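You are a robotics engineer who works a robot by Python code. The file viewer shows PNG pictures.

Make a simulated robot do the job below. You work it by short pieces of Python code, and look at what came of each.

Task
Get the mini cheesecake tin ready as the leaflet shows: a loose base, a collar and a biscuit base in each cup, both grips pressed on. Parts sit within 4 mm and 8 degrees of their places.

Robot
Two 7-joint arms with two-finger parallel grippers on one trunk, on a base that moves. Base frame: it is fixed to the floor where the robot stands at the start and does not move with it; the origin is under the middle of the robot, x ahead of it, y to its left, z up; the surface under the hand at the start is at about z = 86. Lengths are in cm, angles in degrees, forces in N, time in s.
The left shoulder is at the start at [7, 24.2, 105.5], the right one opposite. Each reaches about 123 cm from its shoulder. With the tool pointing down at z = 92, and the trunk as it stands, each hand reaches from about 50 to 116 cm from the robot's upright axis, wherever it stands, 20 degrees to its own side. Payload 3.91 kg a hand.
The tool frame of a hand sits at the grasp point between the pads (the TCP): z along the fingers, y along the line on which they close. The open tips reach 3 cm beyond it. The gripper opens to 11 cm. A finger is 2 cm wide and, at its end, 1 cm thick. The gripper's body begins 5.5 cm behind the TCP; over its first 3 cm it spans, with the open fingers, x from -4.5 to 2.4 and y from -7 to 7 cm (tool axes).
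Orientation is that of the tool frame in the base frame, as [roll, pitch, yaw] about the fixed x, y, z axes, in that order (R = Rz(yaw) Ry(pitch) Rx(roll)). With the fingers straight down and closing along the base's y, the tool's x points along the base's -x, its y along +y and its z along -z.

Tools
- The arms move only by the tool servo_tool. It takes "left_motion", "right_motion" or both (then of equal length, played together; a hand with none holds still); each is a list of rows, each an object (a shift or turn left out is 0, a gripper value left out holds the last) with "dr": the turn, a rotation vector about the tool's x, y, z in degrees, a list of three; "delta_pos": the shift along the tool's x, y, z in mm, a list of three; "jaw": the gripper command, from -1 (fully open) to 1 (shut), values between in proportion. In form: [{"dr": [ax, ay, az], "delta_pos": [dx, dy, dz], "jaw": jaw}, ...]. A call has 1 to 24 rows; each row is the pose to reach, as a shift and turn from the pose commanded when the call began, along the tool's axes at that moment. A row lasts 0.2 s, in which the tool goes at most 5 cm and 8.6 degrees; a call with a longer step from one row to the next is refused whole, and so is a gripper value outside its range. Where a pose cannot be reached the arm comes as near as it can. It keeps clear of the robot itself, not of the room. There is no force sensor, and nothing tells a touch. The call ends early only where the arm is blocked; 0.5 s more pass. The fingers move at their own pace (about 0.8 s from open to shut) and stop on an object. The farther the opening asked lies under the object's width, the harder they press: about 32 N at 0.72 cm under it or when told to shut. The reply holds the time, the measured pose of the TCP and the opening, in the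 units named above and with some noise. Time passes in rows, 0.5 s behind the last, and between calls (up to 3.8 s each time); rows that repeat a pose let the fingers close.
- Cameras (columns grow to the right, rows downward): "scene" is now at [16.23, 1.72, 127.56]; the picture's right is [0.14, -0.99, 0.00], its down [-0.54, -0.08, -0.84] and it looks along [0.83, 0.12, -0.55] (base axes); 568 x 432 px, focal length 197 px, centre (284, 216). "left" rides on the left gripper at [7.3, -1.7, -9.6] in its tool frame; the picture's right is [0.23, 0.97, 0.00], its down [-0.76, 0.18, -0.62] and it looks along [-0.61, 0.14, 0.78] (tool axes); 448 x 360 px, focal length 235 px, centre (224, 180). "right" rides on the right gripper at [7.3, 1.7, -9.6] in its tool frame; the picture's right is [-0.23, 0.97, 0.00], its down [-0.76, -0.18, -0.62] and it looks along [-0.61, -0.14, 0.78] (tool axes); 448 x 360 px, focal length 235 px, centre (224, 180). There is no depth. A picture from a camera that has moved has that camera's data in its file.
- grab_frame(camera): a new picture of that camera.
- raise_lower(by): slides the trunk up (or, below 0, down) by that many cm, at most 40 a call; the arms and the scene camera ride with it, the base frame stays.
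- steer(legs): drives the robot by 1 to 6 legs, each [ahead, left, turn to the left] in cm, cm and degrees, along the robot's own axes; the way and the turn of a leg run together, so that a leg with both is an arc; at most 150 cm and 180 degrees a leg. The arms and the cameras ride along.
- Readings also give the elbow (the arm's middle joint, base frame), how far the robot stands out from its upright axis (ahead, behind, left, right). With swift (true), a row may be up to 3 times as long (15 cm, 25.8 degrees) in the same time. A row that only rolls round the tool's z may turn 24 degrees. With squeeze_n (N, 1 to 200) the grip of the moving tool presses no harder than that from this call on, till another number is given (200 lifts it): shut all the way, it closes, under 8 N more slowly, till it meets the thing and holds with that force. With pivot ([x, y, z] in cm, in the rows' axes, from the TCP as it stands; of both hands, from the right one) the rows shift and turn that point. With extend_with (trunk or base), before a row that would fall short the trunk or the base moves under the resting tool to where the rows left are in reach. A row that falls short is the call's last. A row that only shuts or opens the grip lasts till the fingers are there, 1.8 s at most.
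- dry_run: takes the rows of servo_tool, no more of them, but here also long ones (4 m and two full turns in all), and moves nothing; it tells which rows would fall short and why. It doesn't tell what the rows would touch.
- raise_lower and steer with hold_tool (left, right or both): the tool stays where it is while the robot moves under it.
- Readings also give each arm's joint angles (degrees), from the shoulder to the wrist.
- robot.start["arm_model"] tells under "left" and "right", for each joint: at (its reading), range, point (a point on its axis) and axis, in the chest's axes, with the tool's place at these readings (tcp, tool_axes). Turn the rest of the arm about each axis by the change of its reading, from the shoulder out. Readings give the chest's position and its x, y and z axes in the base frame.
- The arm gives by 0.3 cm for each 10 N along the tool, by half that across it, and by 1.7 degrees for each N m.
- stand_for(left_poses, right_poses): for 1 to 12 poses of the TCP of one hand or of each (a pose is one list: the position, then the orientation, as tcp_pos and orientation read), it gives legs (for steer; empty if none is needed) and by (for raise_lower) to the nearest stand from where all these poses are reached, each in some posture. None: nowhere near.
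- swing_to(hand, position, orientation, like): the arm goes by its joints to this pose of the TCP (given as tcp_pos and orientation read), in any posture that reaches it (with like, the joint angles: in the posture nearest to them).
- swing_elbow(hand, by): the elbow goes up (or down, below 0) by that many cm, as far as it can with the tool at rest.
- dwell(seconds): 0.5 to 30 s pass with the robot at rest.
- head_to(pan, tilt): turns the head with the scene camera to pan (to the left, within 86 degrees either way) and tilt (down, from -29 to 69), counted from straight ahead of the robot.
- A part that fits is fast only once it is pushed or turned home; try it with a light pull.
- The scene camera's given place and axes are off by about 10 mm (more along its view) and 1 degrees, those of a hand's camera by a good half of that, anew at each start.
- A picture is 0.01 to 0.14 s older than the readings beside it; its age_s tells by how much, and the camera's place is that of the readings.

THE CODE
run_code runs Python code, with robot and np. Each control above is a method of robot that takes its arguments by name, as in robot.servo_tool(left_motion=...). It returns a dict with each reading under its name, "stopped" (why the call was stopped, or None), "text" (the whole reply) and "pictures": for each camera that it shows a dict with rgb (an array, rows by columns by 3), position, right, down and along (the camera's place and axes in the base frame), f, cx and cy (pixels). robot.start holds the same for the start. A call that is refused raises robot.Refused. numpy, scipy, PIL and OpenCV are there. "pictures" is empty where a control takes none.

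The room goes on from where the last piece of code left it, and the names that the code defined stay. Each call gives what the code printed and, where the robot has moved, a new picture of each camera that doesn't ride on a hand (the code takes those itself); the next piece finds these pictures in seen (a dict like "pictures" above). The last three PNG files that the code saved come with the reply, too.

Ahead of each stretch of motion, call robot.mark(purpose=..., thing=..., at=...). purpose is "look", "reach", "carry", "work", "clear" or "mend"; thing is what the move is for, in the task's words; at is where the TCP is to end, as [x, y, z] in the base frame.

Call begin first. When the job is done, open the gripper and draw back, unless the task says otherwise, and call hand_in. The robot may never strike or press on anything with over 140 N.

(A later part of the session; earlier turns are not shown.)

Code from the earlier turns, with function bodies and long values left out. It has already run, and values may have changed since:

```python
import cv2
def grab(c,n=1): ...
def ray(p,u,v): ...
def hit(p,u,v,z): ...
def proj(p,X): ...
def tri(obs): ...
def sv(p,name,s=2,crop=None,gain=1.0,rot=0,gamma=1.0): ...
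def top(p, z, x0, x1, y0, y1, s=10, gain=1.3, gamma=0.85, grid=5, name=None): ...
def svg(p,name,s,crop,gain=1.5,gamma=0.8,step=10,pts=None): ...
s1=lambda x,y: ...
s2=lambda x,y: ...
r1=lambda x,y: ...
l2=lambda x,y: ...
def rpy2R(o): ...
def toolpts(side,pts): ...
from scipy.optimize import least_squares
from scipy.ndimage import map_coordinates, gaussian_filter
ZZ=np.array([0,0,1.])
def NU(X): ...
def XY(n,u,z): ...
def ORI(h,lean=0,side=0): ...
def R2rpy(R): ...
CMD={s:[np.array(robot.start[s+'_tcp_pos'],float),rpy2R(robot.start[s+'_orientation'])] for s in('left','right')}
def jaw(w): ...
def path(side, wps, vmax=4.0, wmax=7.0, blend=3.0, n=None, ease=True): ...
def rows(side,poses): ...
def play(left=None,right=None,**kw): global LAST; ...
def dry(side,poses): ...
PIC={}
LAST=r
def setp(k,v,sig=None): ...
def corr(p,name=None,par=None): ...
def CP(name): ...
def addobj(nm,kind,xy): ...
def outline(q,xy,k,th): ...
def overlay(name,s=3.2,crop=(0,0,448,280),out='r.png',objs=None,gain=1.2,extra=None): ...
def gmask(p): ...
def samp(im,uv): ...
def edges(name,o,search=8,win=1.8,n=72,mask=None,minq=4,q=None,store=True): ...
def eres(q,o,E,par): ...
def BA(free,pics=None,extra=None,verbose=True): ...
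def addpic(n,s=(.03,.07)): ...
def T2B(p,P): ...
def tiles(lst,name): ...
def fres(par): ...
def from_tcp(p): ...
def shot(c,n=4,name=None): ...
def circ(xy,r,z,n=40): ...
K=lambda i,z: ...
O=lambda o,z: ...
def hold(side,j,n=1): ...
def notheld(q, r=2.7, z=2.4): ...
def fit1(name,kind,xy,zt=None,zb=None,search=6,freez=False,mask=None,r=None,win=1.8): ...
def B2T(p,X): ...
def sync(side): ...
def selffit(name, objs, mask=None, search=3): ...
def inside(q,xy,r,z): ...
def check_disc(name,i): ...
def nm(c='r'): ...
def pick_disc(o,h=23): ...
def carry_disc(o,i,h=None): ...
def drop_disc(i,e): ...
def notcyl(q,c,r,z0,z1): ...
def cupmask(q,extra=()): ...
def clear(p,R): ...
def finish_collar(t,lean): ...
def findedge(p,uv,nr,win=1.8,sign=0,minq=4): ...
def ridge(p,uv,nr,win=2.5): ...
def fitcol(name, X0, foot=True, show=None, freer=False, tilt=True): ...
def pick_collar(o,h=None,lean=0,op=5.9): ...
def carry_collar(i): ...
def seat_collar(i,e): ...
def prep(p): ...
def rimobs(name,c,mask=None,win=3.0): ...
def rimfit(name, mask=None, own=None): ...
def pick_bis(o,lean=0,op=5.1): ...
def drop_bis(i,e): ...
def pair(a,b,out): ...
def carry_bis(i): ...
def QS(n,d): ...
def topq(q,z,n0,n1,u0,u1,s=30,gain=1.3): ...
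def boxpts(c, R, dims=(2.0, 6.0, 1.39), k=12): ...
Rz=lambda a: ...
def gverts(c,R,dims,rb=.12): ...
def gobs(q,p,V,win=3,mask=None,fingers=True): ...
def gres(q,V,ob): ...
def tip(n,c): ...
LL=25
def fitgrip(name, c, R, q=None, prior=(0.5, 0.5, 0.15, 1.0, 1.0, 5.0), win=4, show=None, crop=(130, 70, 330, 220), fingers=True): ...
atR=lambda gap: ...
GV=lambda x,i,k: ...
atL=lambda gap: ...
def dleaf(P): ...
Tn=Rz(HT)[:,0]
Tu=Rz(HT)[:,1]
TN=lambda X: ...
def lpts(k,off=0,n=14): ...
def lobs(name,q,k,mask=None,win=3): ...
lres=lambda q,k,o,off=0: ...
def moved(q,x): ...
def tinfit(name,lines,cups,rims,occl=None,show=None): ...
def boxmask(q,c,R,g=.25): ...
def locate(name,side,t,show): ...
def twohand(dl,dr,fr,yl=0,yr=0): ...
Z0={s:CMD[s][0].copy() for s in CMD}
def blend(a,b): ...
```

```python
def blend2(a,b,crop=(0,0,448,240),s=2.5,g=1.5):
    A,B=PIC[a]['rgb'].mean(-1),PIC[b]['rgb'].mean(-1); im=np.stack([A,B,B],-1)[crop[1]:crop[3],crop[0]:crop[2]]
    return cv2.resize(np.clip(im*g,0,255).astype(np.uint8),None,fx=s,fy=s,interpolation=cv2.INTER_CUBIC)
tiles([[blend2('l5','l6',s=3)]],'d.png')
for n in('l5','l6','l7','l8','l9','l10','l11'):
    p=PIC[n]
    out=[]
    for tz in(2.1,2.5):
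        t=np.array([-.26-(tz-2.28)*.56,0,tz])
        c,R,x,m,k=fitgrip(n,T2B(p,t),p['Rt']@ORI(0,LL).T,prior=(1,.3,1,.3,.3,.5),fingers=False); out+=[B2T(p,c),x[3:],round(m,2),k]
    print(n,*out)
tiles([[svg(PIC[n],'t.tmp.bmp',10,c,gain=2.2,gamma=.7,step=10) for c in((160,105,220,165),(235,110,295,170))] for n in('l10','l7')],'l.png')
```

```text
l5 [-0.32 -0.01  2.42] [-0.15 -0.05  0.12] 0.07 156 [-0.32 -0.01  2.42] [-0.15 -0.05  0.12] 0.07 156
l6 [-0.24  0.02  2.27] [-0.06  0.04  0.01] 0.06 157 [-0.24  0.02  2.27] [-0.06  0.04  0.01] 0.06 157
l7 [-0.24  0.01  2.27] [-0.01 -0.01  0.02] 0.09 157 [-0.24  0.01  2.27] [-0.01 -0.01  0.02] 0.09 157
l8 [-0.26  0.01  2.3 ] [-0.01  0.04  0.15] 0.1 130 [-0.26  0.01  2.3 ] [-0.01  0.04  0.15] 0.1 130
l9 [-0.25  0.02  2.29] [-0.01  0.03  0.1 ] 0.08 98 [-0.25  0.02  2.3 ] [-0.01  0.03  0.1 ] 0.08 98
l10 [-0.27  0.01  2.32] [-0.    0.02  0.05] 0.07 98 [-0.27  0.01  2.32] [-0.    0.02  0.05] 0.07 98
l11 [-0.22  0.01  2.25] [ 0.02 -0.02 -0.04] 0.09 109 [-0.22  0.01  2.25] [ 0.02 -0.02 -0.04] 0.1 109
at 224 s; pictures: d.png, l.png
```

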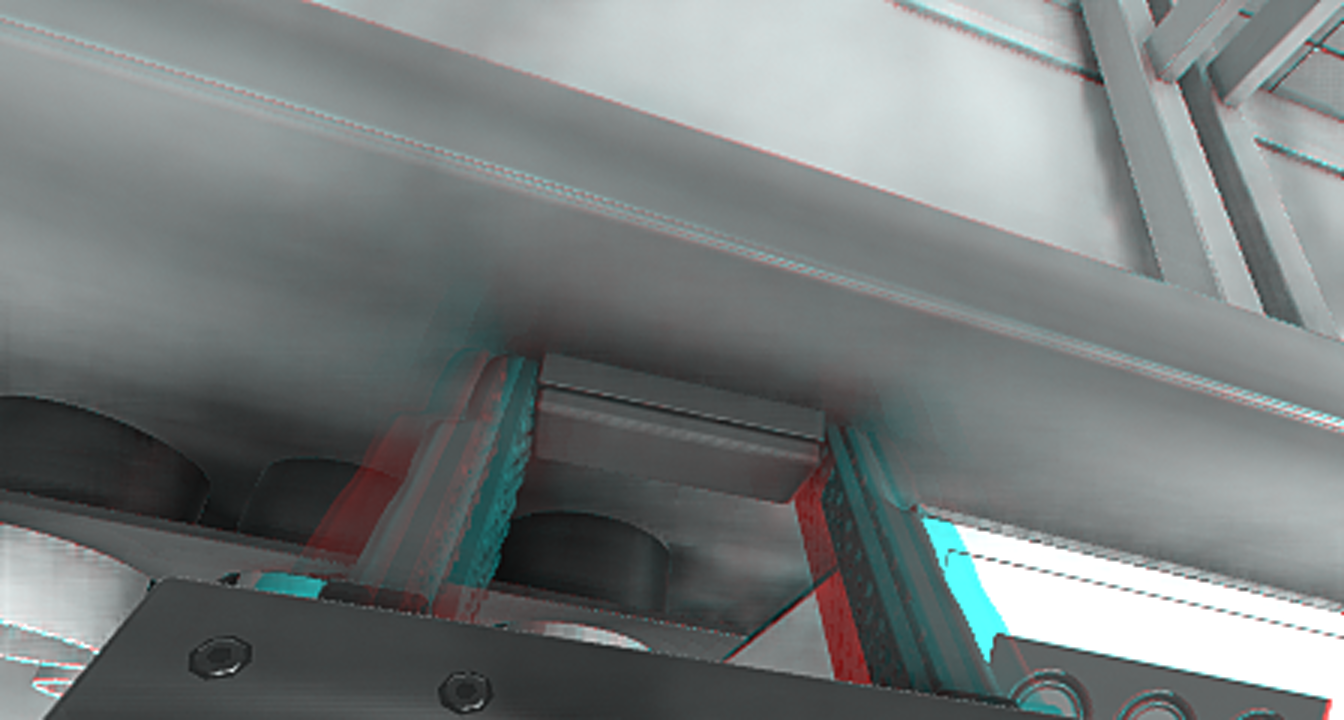

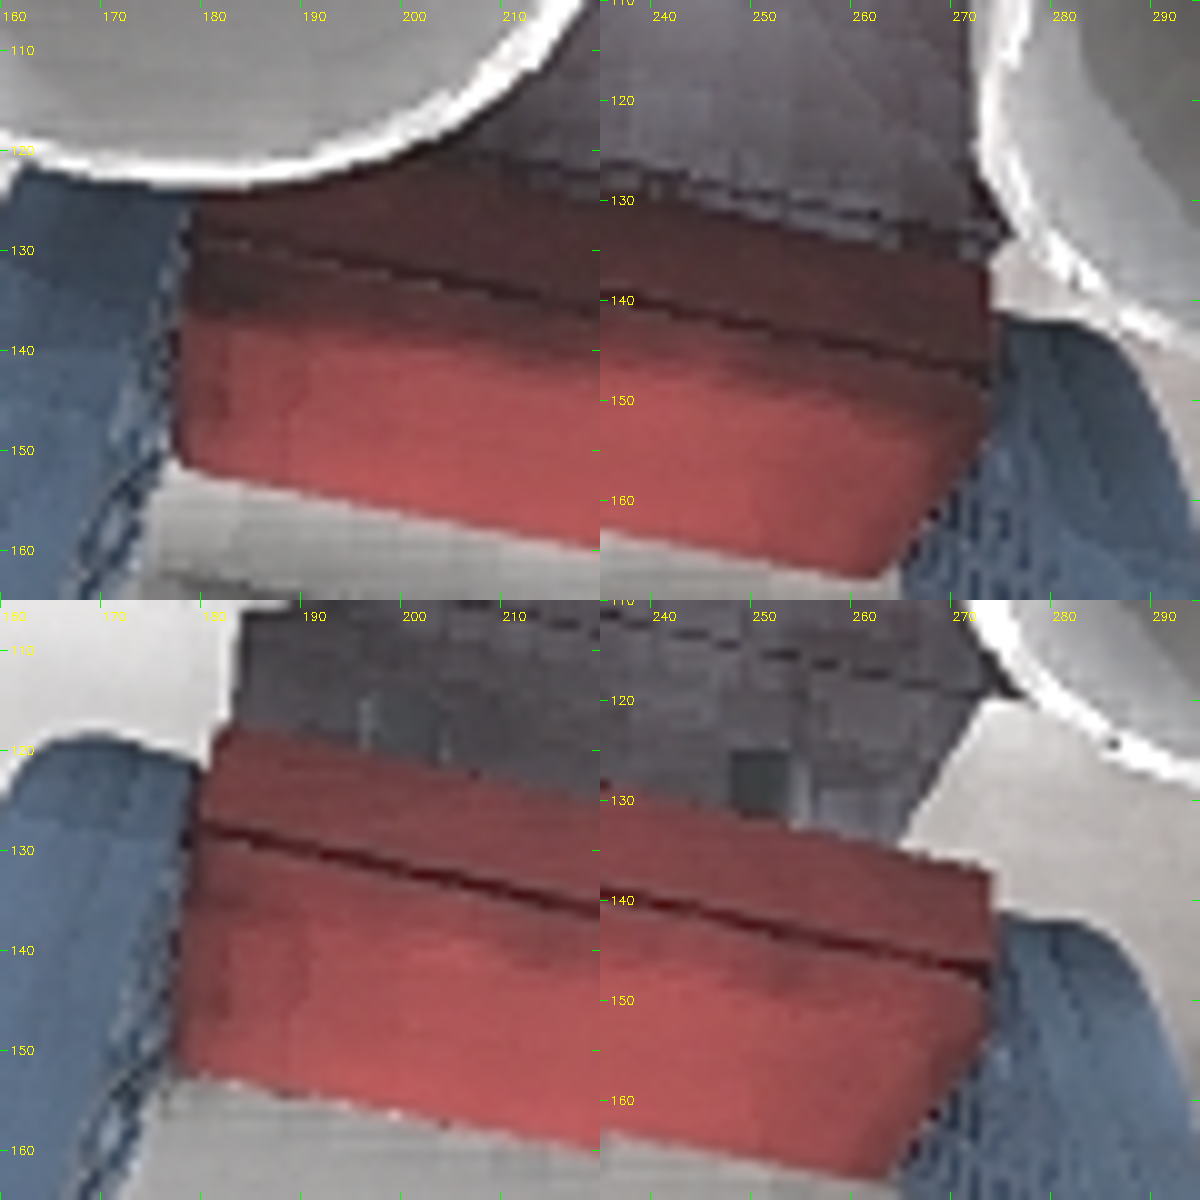

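```python
robot.mark(purpose='work',thing='grip',at=Z0['left'].tolist())
RLc,RRc=CMD['left'][1],CMD['right'][1]; off=.08*Tn
zl=[.35,.15,-.1,-.5,-.9,-1.25,-1.45,-1.45,-1.45]; zr=[.15,-.05,-.2,-.35,-.5,-.6,-.7,-.7,-.7]
c0=np.array(LAST['chest axes'])
r=play(left=[(Z0['left']+off+z*ZZ,RLc,1.0) for z in zl],right=[(Z0['right']+z*ZZ,RRc,1.0) for z in zr]); print(r['chest axes'],r['chest position'],c0.tolist())
shot('left',name='l12'); shot('right',name='r76')
eR,rR,tR,qR=locate('r76','right',[.04,0,2.12],'r.png')
eL,rL,tL2,qL=locate('l12','left',[-.27,0,2.32],'l.png')
tiles([[blend('r74','r76')],[blend('l10','l12')]],'d.png')
```

```text
left t 225.6 pos [86.43, 38.36, 92.56] err [-0.16 -0.23  1.45] [ 0.62 -0.34 -0.2 ] open 5.96 q [100.5, 23.2, -99.1, 88.2, 80.2, -102.3, 130.7] stopped None
right t 225.6 pos [77.83, 16.25, 92.76] err [ 0.12 -0.15  0.84] [ 0.06 -0.13 -0.26] open 1.93 q [94.0, 41.5, -87.2, 102.6, -86.4, 94.4, -97.1] stopped None
[[1.0, 0.0004, -0.0062], [-0.0004, 1.0, 0.0012], [0.0062, -0.0012, 1.0]] [0.71, 31.66, 104.84] [[0.9999, 0.0003, -0.0118], [-0.0003, 1.0, 0.0011], [0.0118, -0.0011, 0.9999]]
right in hand [ 0.05 -0.01  2.13] rot [-0.72  0.25  0.14] mad 0.09 85
r76 pose corr [-0.22  0.15 -0.07  0.06 -0.09 -0.17  0.03 -0.05  0.   -0.04 -0.   -0.01  0.03 -0.04] mad 0.2 {'rightF': (5, 0.79), 'tabRF': (14, 0.12)} {2: 35, 3: 35, 4: 51, 5: 39}
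right foot - seat (n,u,z) [-0.03 -0.02  0.02] rot about n,u,z [-0.06 -0.88  0.11]
left in hand [-0.29  0.03  2.26] rot [0.11 0.45 0.01] mad 0.05 74
l12 pose corr [-0.07 -0.05 -0.07  0.06  0.02 -0.01 -0.    0.01  0.01 -0.  ] mad 0.15 {} {}
left foot - seat (n,u,z) [-0.03 -0.05  0.04] rot about n,u,z [ 0.3   0.06 -0.21]
at 226 s; pictures: scene, r.png, l.png, d.png
```

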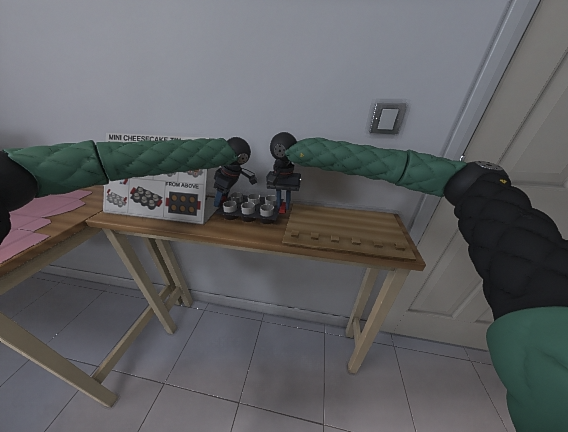

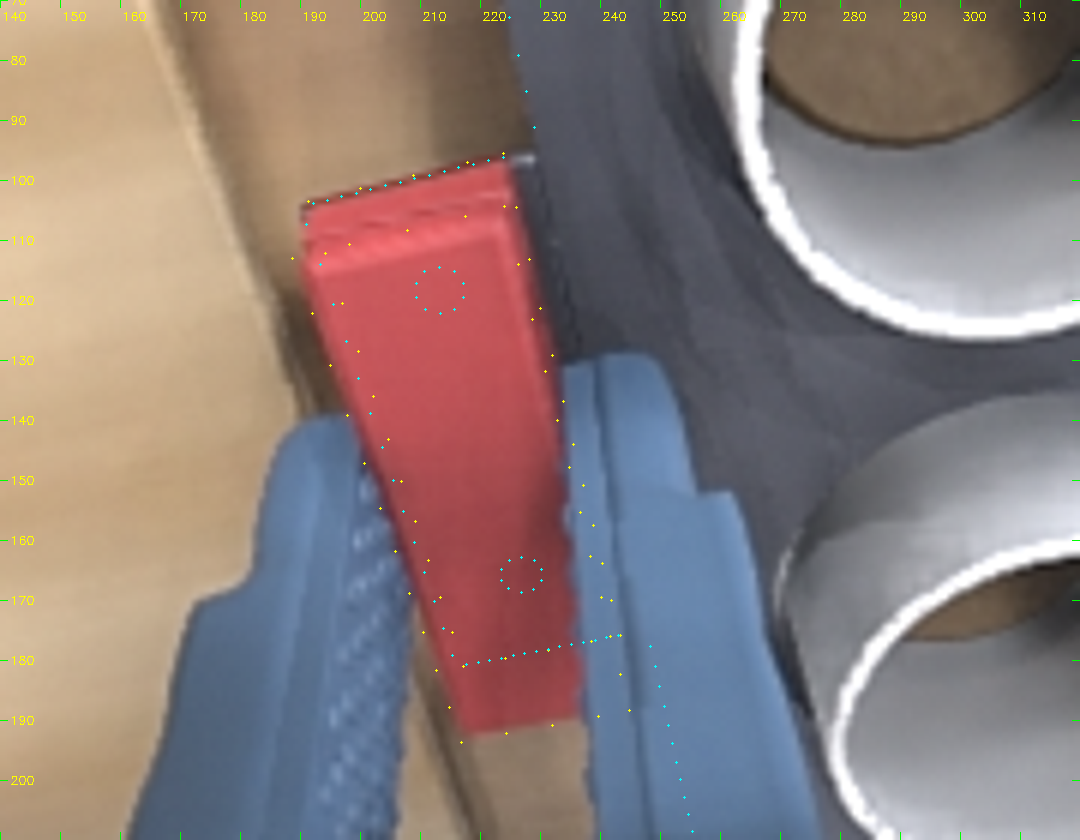

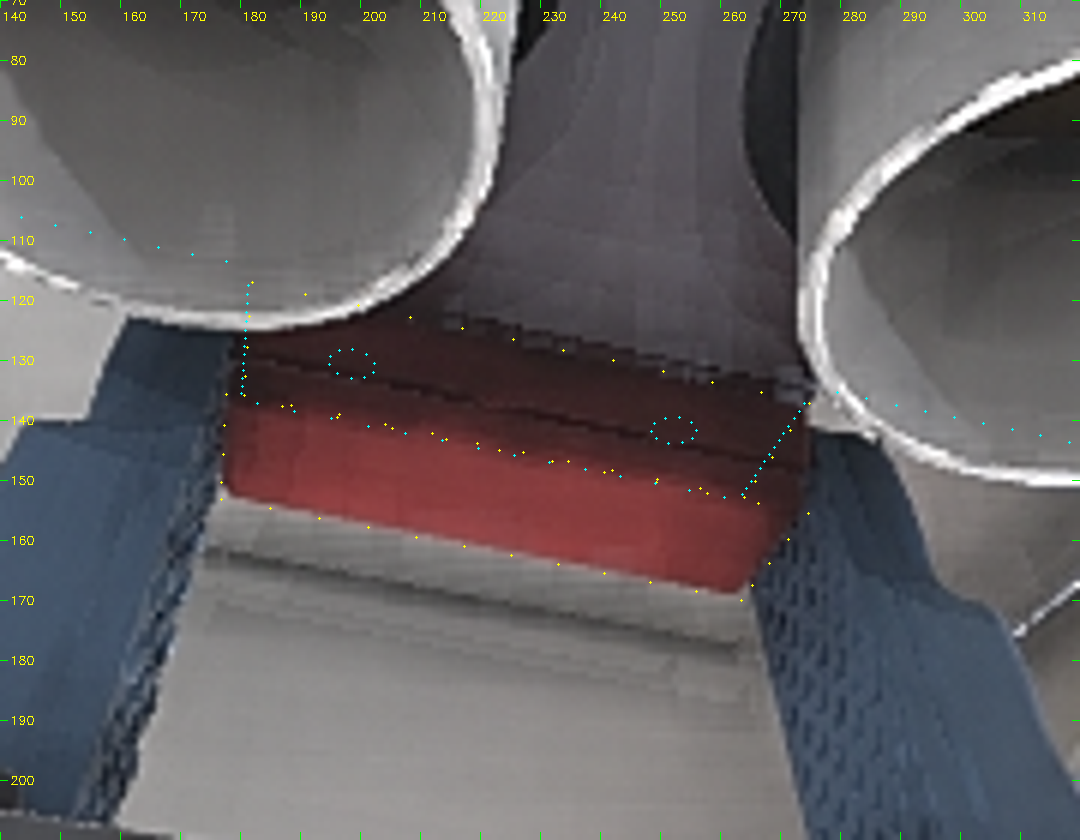

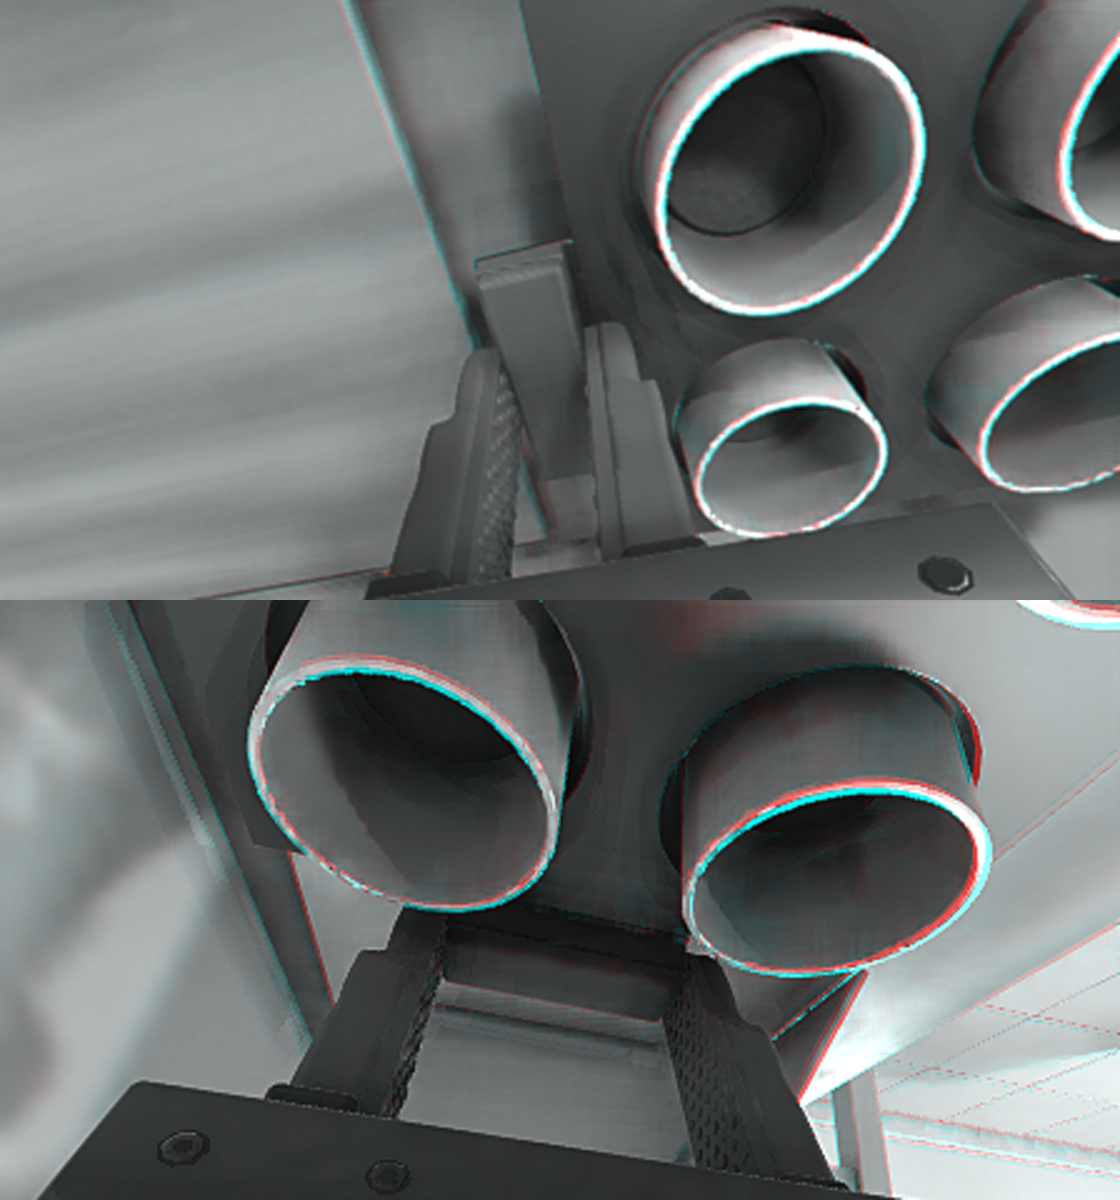

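```python
robot.mark(purpose='work',thing='grips',at=(Z0['left']+[0,0,.6]).tolist())
zl=[-1.0,-.45,0,.3,.55,.65]; zr=[-.5,-.25,0,.3,.55,.7]
r=play(left=[(Z0['left']+off+z*ZZ,RLc,1.0) for z in zl],right=[(Z0['right']+z*ZZ,RRc,1.0) for z in zr]); print(r['chest axes'],r['chest position'])
shot('left',name='l13'); shot('right',name='r77')
tiles([[blend('r76','r77')],[blend('l12','l13')]],'d.png')
eR,rR,tR,qR=locate('r77','right',[.04,0,2.12],'r.png')
eL,rL,tL2,qL=locate('l13','left',[-.27,0,2.32],'l.png')
```

```text
left t 227.2 pos [86.52, 38.55, 93.33] err [-0.07 -0.04  0.12] [ 0.07  0.17 -0.18] open 5.93 q [100.9, 23.7, -98.3, 88.8, 80.8, -102.9, 130.6] stopped None
right t 227.2 pos [77.75, 16.4, 93.37] err [0.04 0.   0.05] [ 0.04  0.09 -0.26] open 1.93 q [94.5, 41.6, -86.7, 103.1, -85.8, 95.1, -96.6] stopped None
[[0.9999, 0.0005, -0.0111], [-0.0004, 1.0, 0.0011], [0.0111, -0.0011, 0.9999]] [1.19, 31.65, 104.87]
right in hand [ 0.05 -0.    2.1 ] rot [-0.32  0.09  0.07] mad 0.05 84
r77 pose corr [-0.14  0.09 -0.01  0.05 -0.03 -0.02  0.01 -0.05  0.02 -0.06 -0.01 -0.01  0.04 -0.05] mad 0.15 {'rightF': (5, 0.69), 'tabRF': (13, -0.28)} {2: 40, 3: 38, 4: 51, 5: 53}
right foot - seat (n,u,z) [-0.1   0.07  0.72] rot about n,u,z [-0.03 -0.23  0.19]
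left in hand [-0.26 -0.    2.2 ] rot [ 0.12  0.72 -0.08] mad 0.08 125
l13 pose corr [-0.13 -0.09 -0.13  0.19 -0.05 -0.   -0.    0.01  0.01  0.  ] mad 0.14 {} {}
left foot - seat (n,u,z) [-0.04  0.01  0.78] rot about n,u,z [-0.52  0.33 -0.26]
at 227 s; pictures: scene, d.png, r.png, l.png
```

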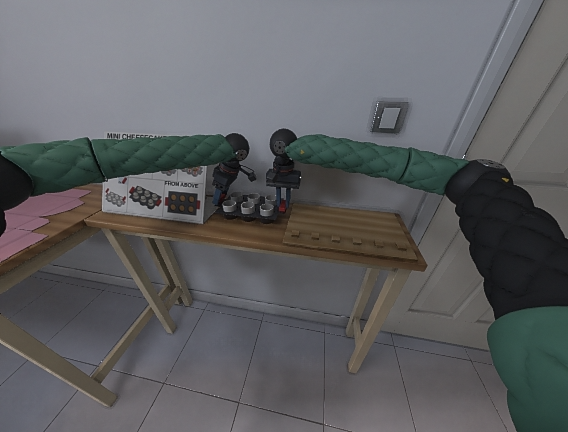

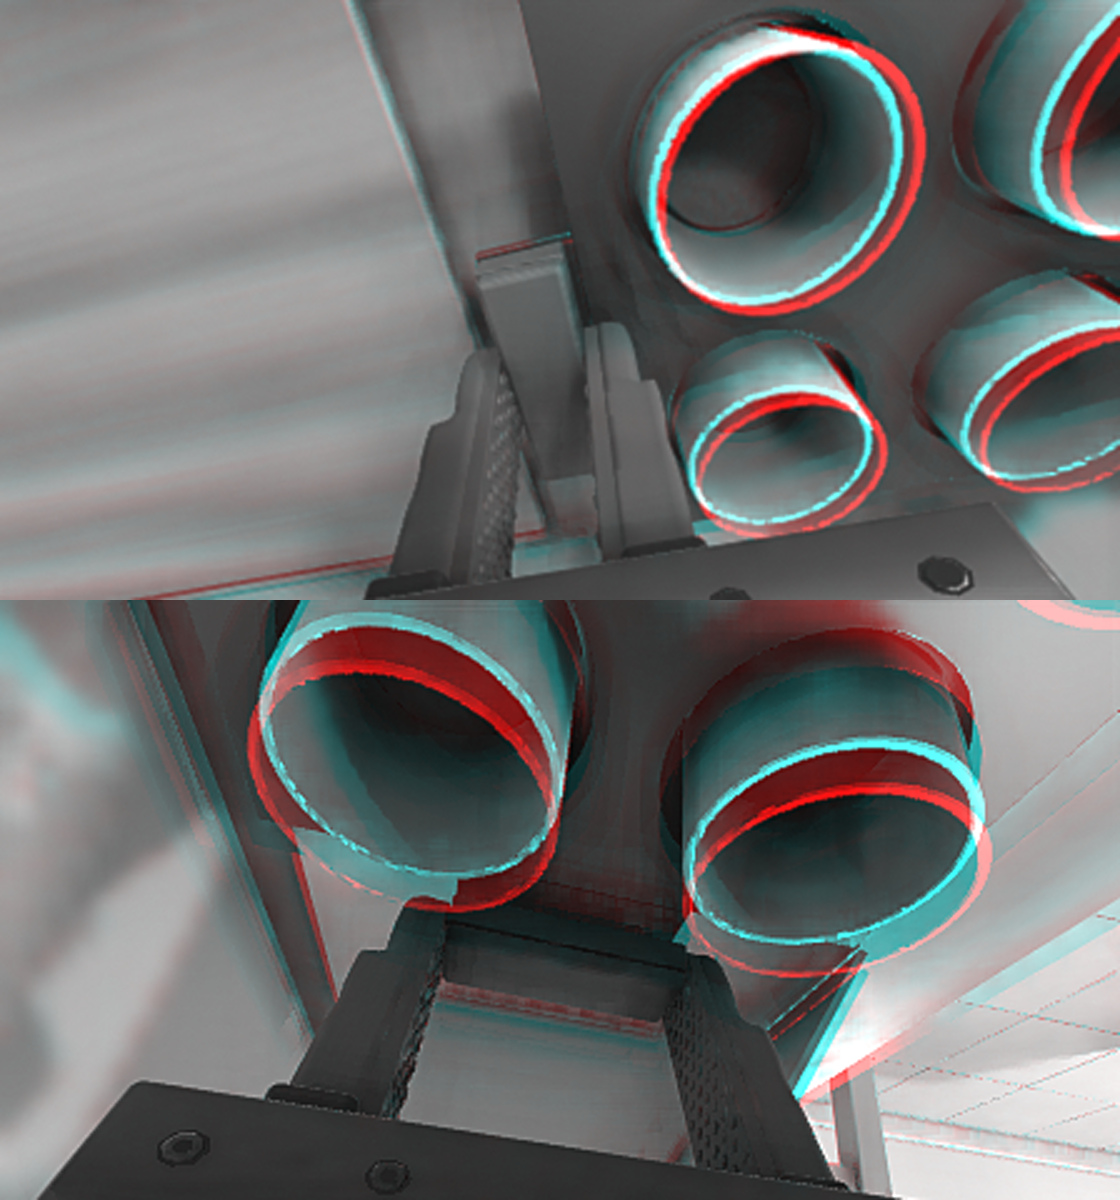

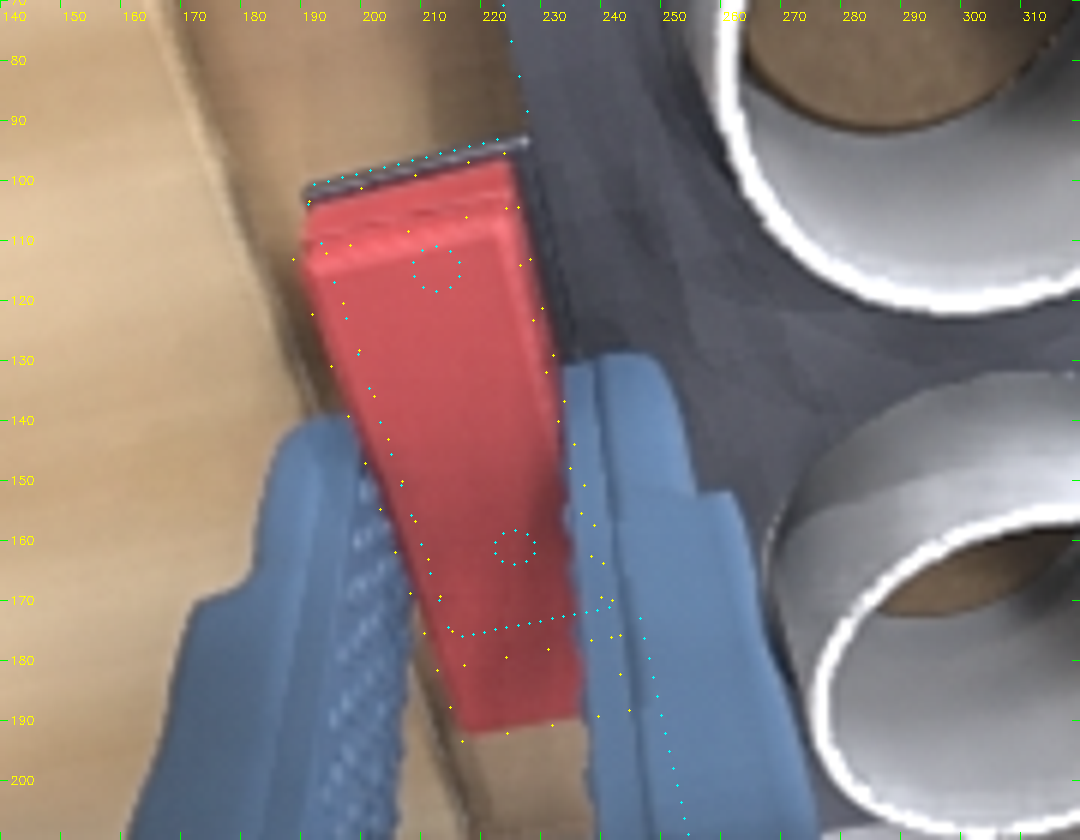

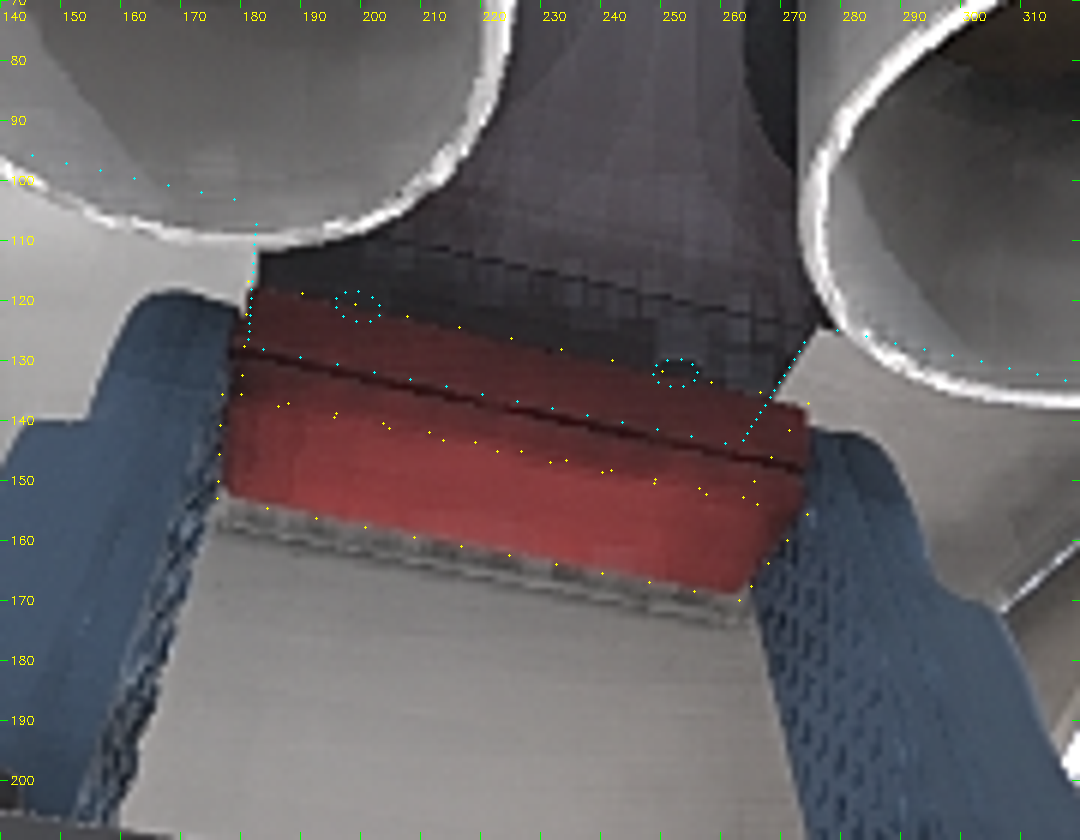

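```python
def flow(a,b,boxes):
    A,B=[gaussian_filter(PIC[n]['rgb'].mean(-1),.8) for n in(a,b)]; out={}
    for k,(x0,y0,x1,y1) in boxes.items():
        Y,X=np.mgrid[y0:y1,x0:x1]; a0_=A[y0:y1,x0:x1]
        f=lambda x:np.r_[(map_coordinates(B,[Y+x[1],X+x[0]],order=3)*(1+x[2])+x[3]-a0_).ravel(),x[:2]*2]
        out[k]=np.round(least_squares(f,[0,0,0,0],loss='soft_l1',f_scale=3).x[:2],2)
    print(a,b,out)
RB={'boardedge_top':(138,5,160,40),'boardedge_mid':(160,60,180,95),'wallline_far':(10,228,70,252),'wallline_mid':(90,216,140,236),'plateedge':(205,5,225,55),'rim5':(255,10,360,120),'rim4':(275,140,348,205),'plateback':(350,178,390,196)}
for a,b in(('r72','r77'),('r73','r74'),('r74','r75'),('r74','r76')): flow(a,b,RB)
LB={'walledge':(70,10,105,80),'walledge2':(105,110,135,160),'plateback':(80,5,110,60),'leaf':(305,140,345,185),'rim0':(110,20,220,110),'rim1':(280,60,385,140),'platefront':(395,35,445,85)}
for a,b in(('l8','l13'),('l9','l10'),('l10','l12')): flow(a,b,LB)
tiles([[blend('r72','r77')],[blend('l8','l13')]],'d.png')
```

```text
r72 r77 {'boardedge_top': array([-0.19,  2.32]), 'boardedge_mid': array([-0.48,  1.04]), 'wallline_far': array([5.66, 0.03]), 'wallline_mid': array([-0.08,  1.04]), 'plateedge': array([0.18, 3.76]), 'rim5': array([-0.65,  5.27]), 'rim4': array([-0.72,  3.57]), 'plateback': array([-0.82,  2.82])}
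r73 r74 {'boardedge_top': array([-0.26, -0.06]), 'boardedge_mid': array([-0.34, -0.14]), 'wallline_far': array([1.84, 0.16]), 'wallline_mid': array([0.21, 0.25]), 'plateedge': array([-0.07,  0.26]), 'rim5': array([-0.01,  0.14]), 'rim4': array([-0.  , -0.04]), 'plateback': array([-0.09,  0.05])}
r74 r75 {'boardedge_top': array([ 0.4 , -3.63]), 'boardedge_mid': array([ 0.65, -2.25]), 'wallline_far': array([-3.38, -1.83]), 'wallline_mid': array([ 0.44, -2.06]), 'plateedge': array([0.08, 0.74]), 'rim5': array([-0.13,  0.06]), 'rim4': array([-0.02,  0.02]), 'plateback': array([-0.07, -0.07])}
r74 r76 {'boardedge_top': array([ 1. , -2.4]), 'boardedge_mid': array([ 1.37, -0.71]), 'wallline_far': array([-1.36, -0.1 ]), 'wallline_mid': array([-1.25, -0.19]), 'plateedge': array([1.25, 0.51]), 'rim5': array([0.91, 0.67]), 'rim4': array([0.7 , 0.45]), 'plateback': array([ 0.71, -0.14])}
l8 l13 {'walledge': array([-3.01, -3.31]), 'walledge2': array([-0.47,  0.36]), 'plateback': array([-6.76, -5.  ]), 'leaf': array([ 1.07, -0.43]), 'rim0': array([-6.95, -4.95]), 'rim1': array([-1.37, -4.95]), 'platefront': array([ 1.41, -5.25])}
l9 l10 {'walledge': array([0., 0.]), 'walledge2': array([ 0.05, -0.43]), 'plateback': array([-0.07,  0.18]), 'leaf': array([-0.08,  0.28]), 'rim0': array([-0.04,  0.07]), 'rim1': array([-0.12,  0.54]), 'platefront': array([0.56, 0.25])}
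l10 l12 {'walledge': array([-0.53,  1.36]), 'walledge2': array([ 1.14, -0.84]), 'plateback': array([-0.49,  1.33]), 'leaf': array([1.17, 1.55]), 'rim0': array([0.2 , 2.23]), 'rim1': array([1.67, 2.37]), 'platefront': array([3.  , 0.39])}
at 227 s; pictures: d.png
```

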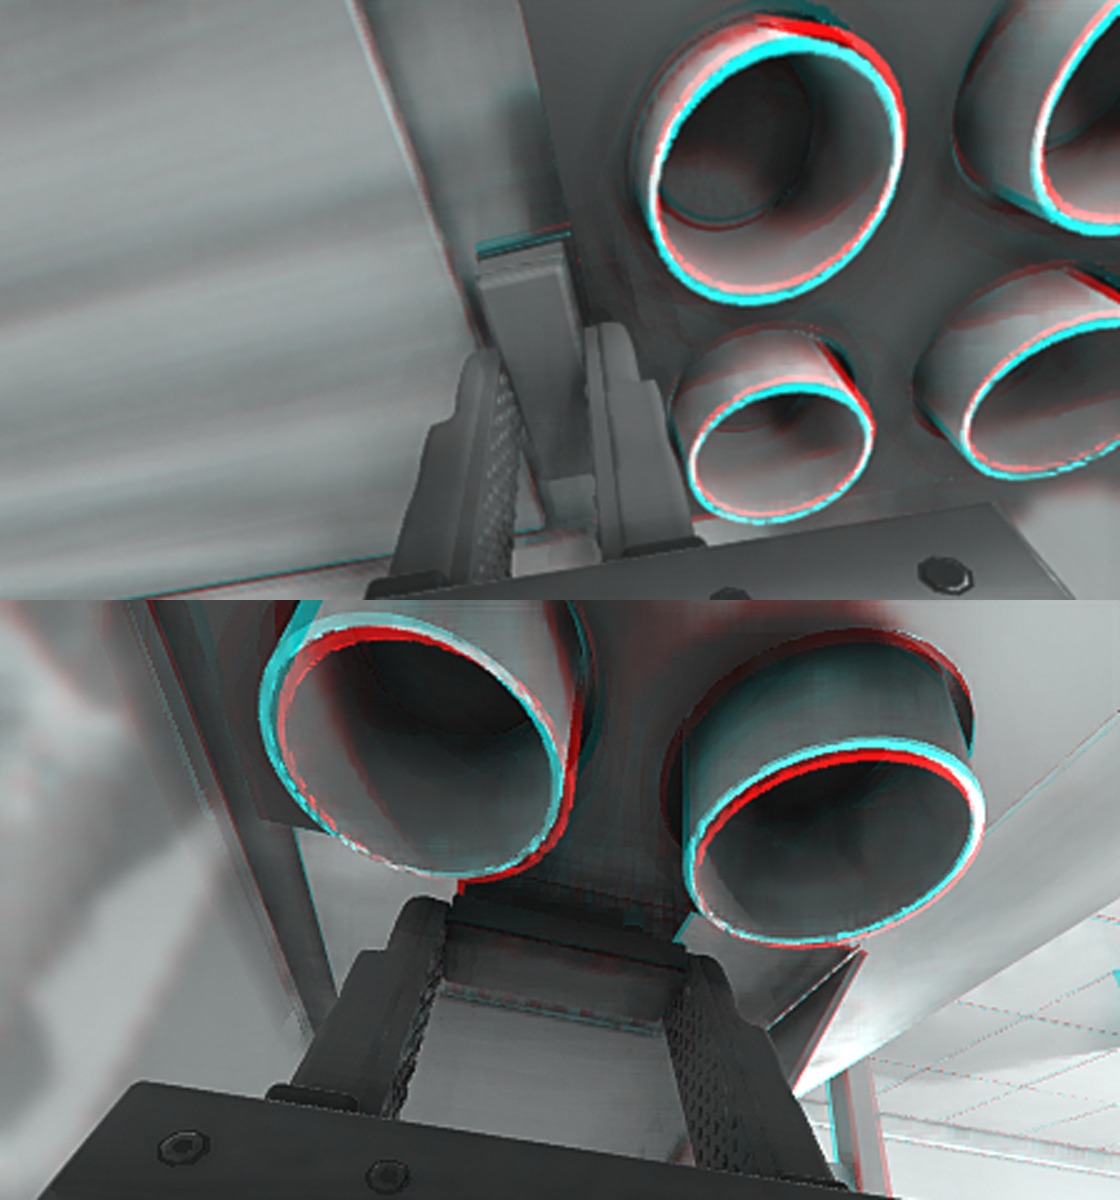

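```python
robot.mark(purpose='mend',thing='grips',at=Z0['left'].tolist())
BL=Z0['left']+off+.02*Tn-.10*Tu; BR=Z0['right']+.10*Tn-.05*Tu
z=[.62,.45,.2,0,-.3,-.6,-.85,-1.0,-1.0]
r=play(left=[(BL+a*ZZ,RLc,1.0) for a in z],right=[(BR+a*ZZ,RRc,1.0) for a in z]); print(r['chest axes'],r['chest position'])
shot('left',name='l14'); shot('right',name='r78')
eR,rR,tR,qR=locate('r78','right',[.04,0,2.12],'r.png')
eL,rL,tL2,qL=locate('l14','left',[-.27,0,2.32],'l.png')
```

```text
left t 229.1 pos [86.46, 38.37, 92.6] err [-0.11 -0.12  1.04] [ 0.49 -0.39 -0.25] open 5.93 q [100.7, 23.3, -99.2, 88.4, 80.5, -102.1, 130.8] stopped None
right t 229.1 pos [77.7, 16.4, 92.64] err [-0.08  0.09  1.02] [ 0.11 -0.26 -0.26] open 1.93 q [93.8, 41.5, -86.9, 102.7, -86.5, 94.5, -97.0] stopped None
[[1.0, 0.0003, -0.0071], [-0.0003, 1.0, 0.0006], [0.0071, -0.0006, 1.0]] [0.72, 31.77, 104.6]
right in hand [ 0.02 -0.02  2.15] rot [-0.7   0.26  0.11] mad 0.13 84
r78 pose corr [-0.06  0.06  0.07  0.05 -0.11 -0.08  0.02 -0.05  0.   -0.05 -0.02 -0.    0.02 -0.04] mad 0.19 {'rightF': (5, 0.64)} {2: 36, 3: 38, 4: 50, 5: 51}
right foot - seat (n,u,z) [0.   0.05 0.02] rot about n,u,z [ 0.02 -0.99  0.17]
left in hand [-0.28  0.    2.23] rot [ 0.09  0.75 -0.02] mad 0.06 75
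l14 pose corr [-0.12 -0.06 -0.09  0.2  -0.01 -0.01 -0.01  0.01  0.03 -0.  ] mad 0.15 {} {}
left foot - seat (n,u,z) [-0.03 -0.08  0.08] rot about n,u,z [ 0.04 -0.02 -0.28]
at 229 s; pictures: scene, r.png, l.png
```

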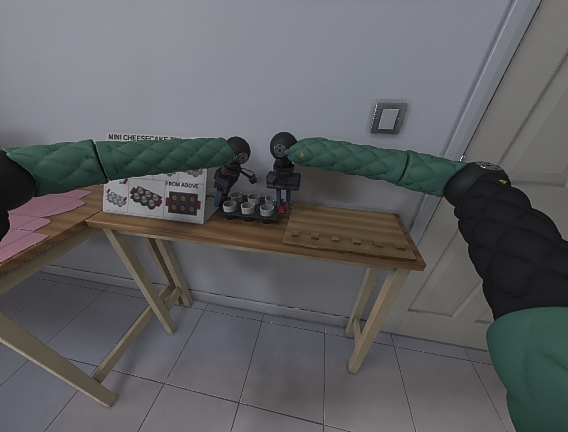

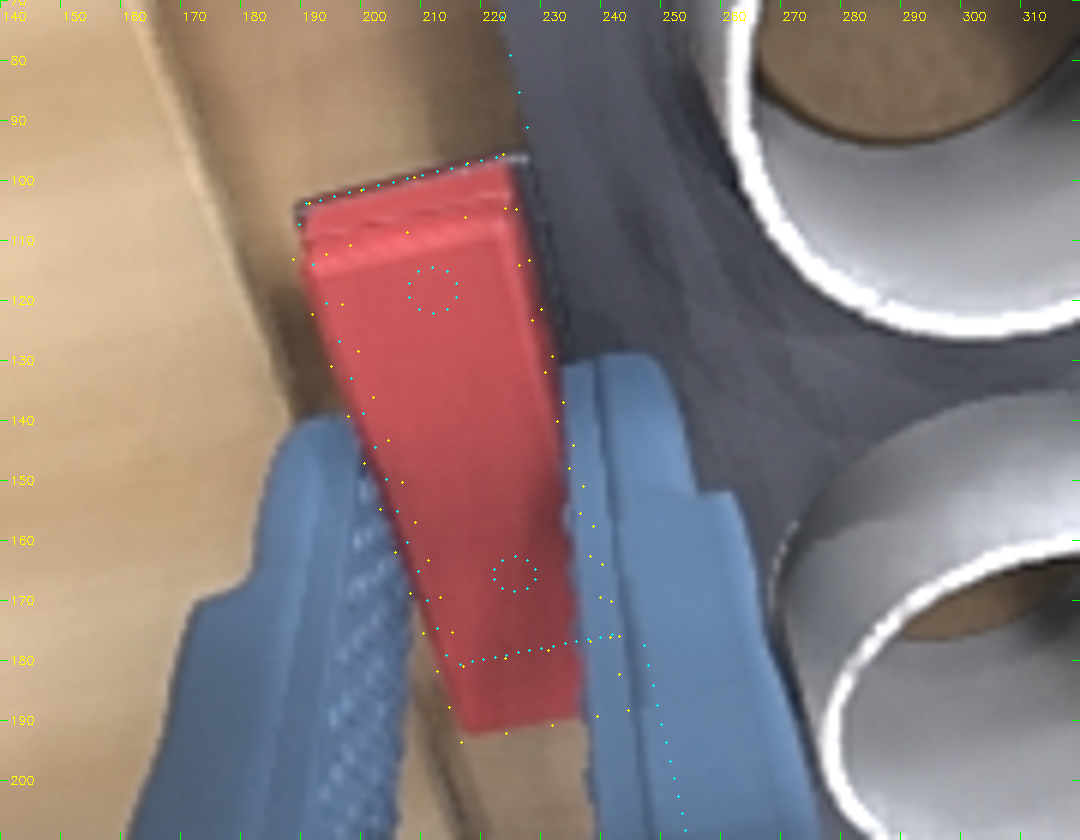

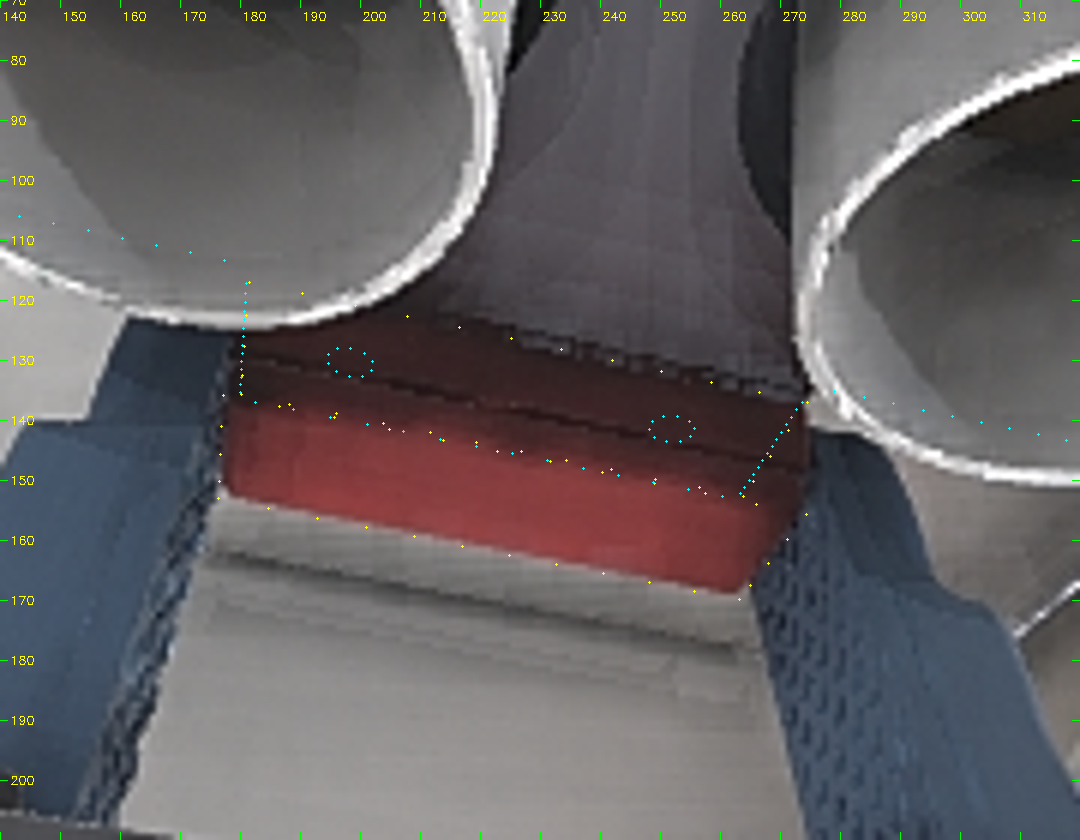

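```python
flow('r74','r78',{k:RB[k] for k in('plateedge','rim5','rim4','plateback')})
robot.mark(purpose='work',thing='grips',at=(BL+[0,0,.4]).tolist())
z=[-.75,-.45,-.2,-.08]
r=play(left=[(BL+a*ZZ,RLc,1.0) for a in z],right=[(BR+a*ZZ,RRc,1.0) for a in z]); print(r['chest axes'],r['chest position'])
shot('left',name='l15'); shot('right',name='r79')
flow('r78','r79',RB); flow('l14','l15',LB)
z=[-.08,-.08,-.08,0.05,.2,.35,.45]
r=play(left=[(BL+a*ZZ,RLc,1.0) for a in z],right=[(BR+a*ZZ,RRc,1.0) for a in z],squeeze_n=2); print(r['chest axes'],r['chest position'])
shot('left',name='l16'); shot('right',name='r80')
tiles([[blend('r79','r80')],[blend('l15','l16')]],'d.png')
tiles([[svg(PIC[n],'t.tmp.bmp',5,(160,80,300,200),gain=1.8,step=10) for n in ns] for ns in(('r79','r80'),('l15','l16'))],'l.png')
```

```text
r74 r78 {'plateedge': array([-0.02,  0.29]), 'rim5': array([-0.57,  0.57]), 'rim4': array([-0.63,  0.26]), 'plateback': array([-0.86, -0.48])}
left t 230.1 pos [86.47, 38.37, 92.6] err [-0.1  -0.12  0.12] [ 0.34 -0.23 -0.2 ] open 5.93 q [100.9, 23.4, -99.0, 88.7, 80.6, -102.3, 130.9] stopped None
right t 230.1 pos [77.71, 16.39, 92.64] err [-0.07  0.08  0.1 ] [ 0.19 -0.07 -0.16] open 1.93 q [93.9, 41.6, -86.7, 103.0, -86.3, 94.7, -96.8] stopped None
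[[1.0, 0.0003, -0.0097], [-0.0003, 1.0, 0.0007], [0.0097, -0.0007, 1.0]] [0.96, 31.74, 104.6]
r78 r79 {'boardedge_top': array([-0.01, -0.36]), 'boardedge_mid': array([ 0.12, -0.19]), 'wallline_far': array([ 0.38, -0.05]), 'wallline_mid': array([ 0.55, -0.02]), 'plateedge': array([ 0.  , -0.07]), 'rim5': array([-0.06, -0.11]), 'rim4': array([-0.  , -0.02]), 'plateback': array([ 0.06, -0.02])}
l14 l15 {'walledge': array([0.09, 0.12]), 'walledge2': array([-0.1 ,  0.52]), 'plateback': array([ 0.1 , -0.05]), 'leaf': array([ 0.03, -0.26]), 'rim0': array([ 0.13, -0.16]), 'rim1': array([ 0.21, -0.41]), 'platefront': array([-0.37, -0.24])}
left t 232.6 pos [86.49, 38.46, 92.95] err [-0.08 -0.03 -0.06] [-0.06  0.12 -0.12] open 6.01 q [101.0, 23.7, -98.6, 88.9, 81.0, -102.5, 130.9] stopped None
right t 232.6 pos [77.72, 16.29, 93.17] err [-0.06 -0.02  0.1 ] [-0.19  0.07 -0.16] open 1.98 q [94.2, 41.6, -86.6, 103.1, -86.1, 95.2, -96.7] stopped None
[[0.9999, 0.0003, -0.0113], [-0.0003, 1.0, 0.0014], [0.0113, -0.0014, 0.9999]] [1.25, 31.68, 104.71]
at 233 s; pictures: scene, d.png, l.png
```

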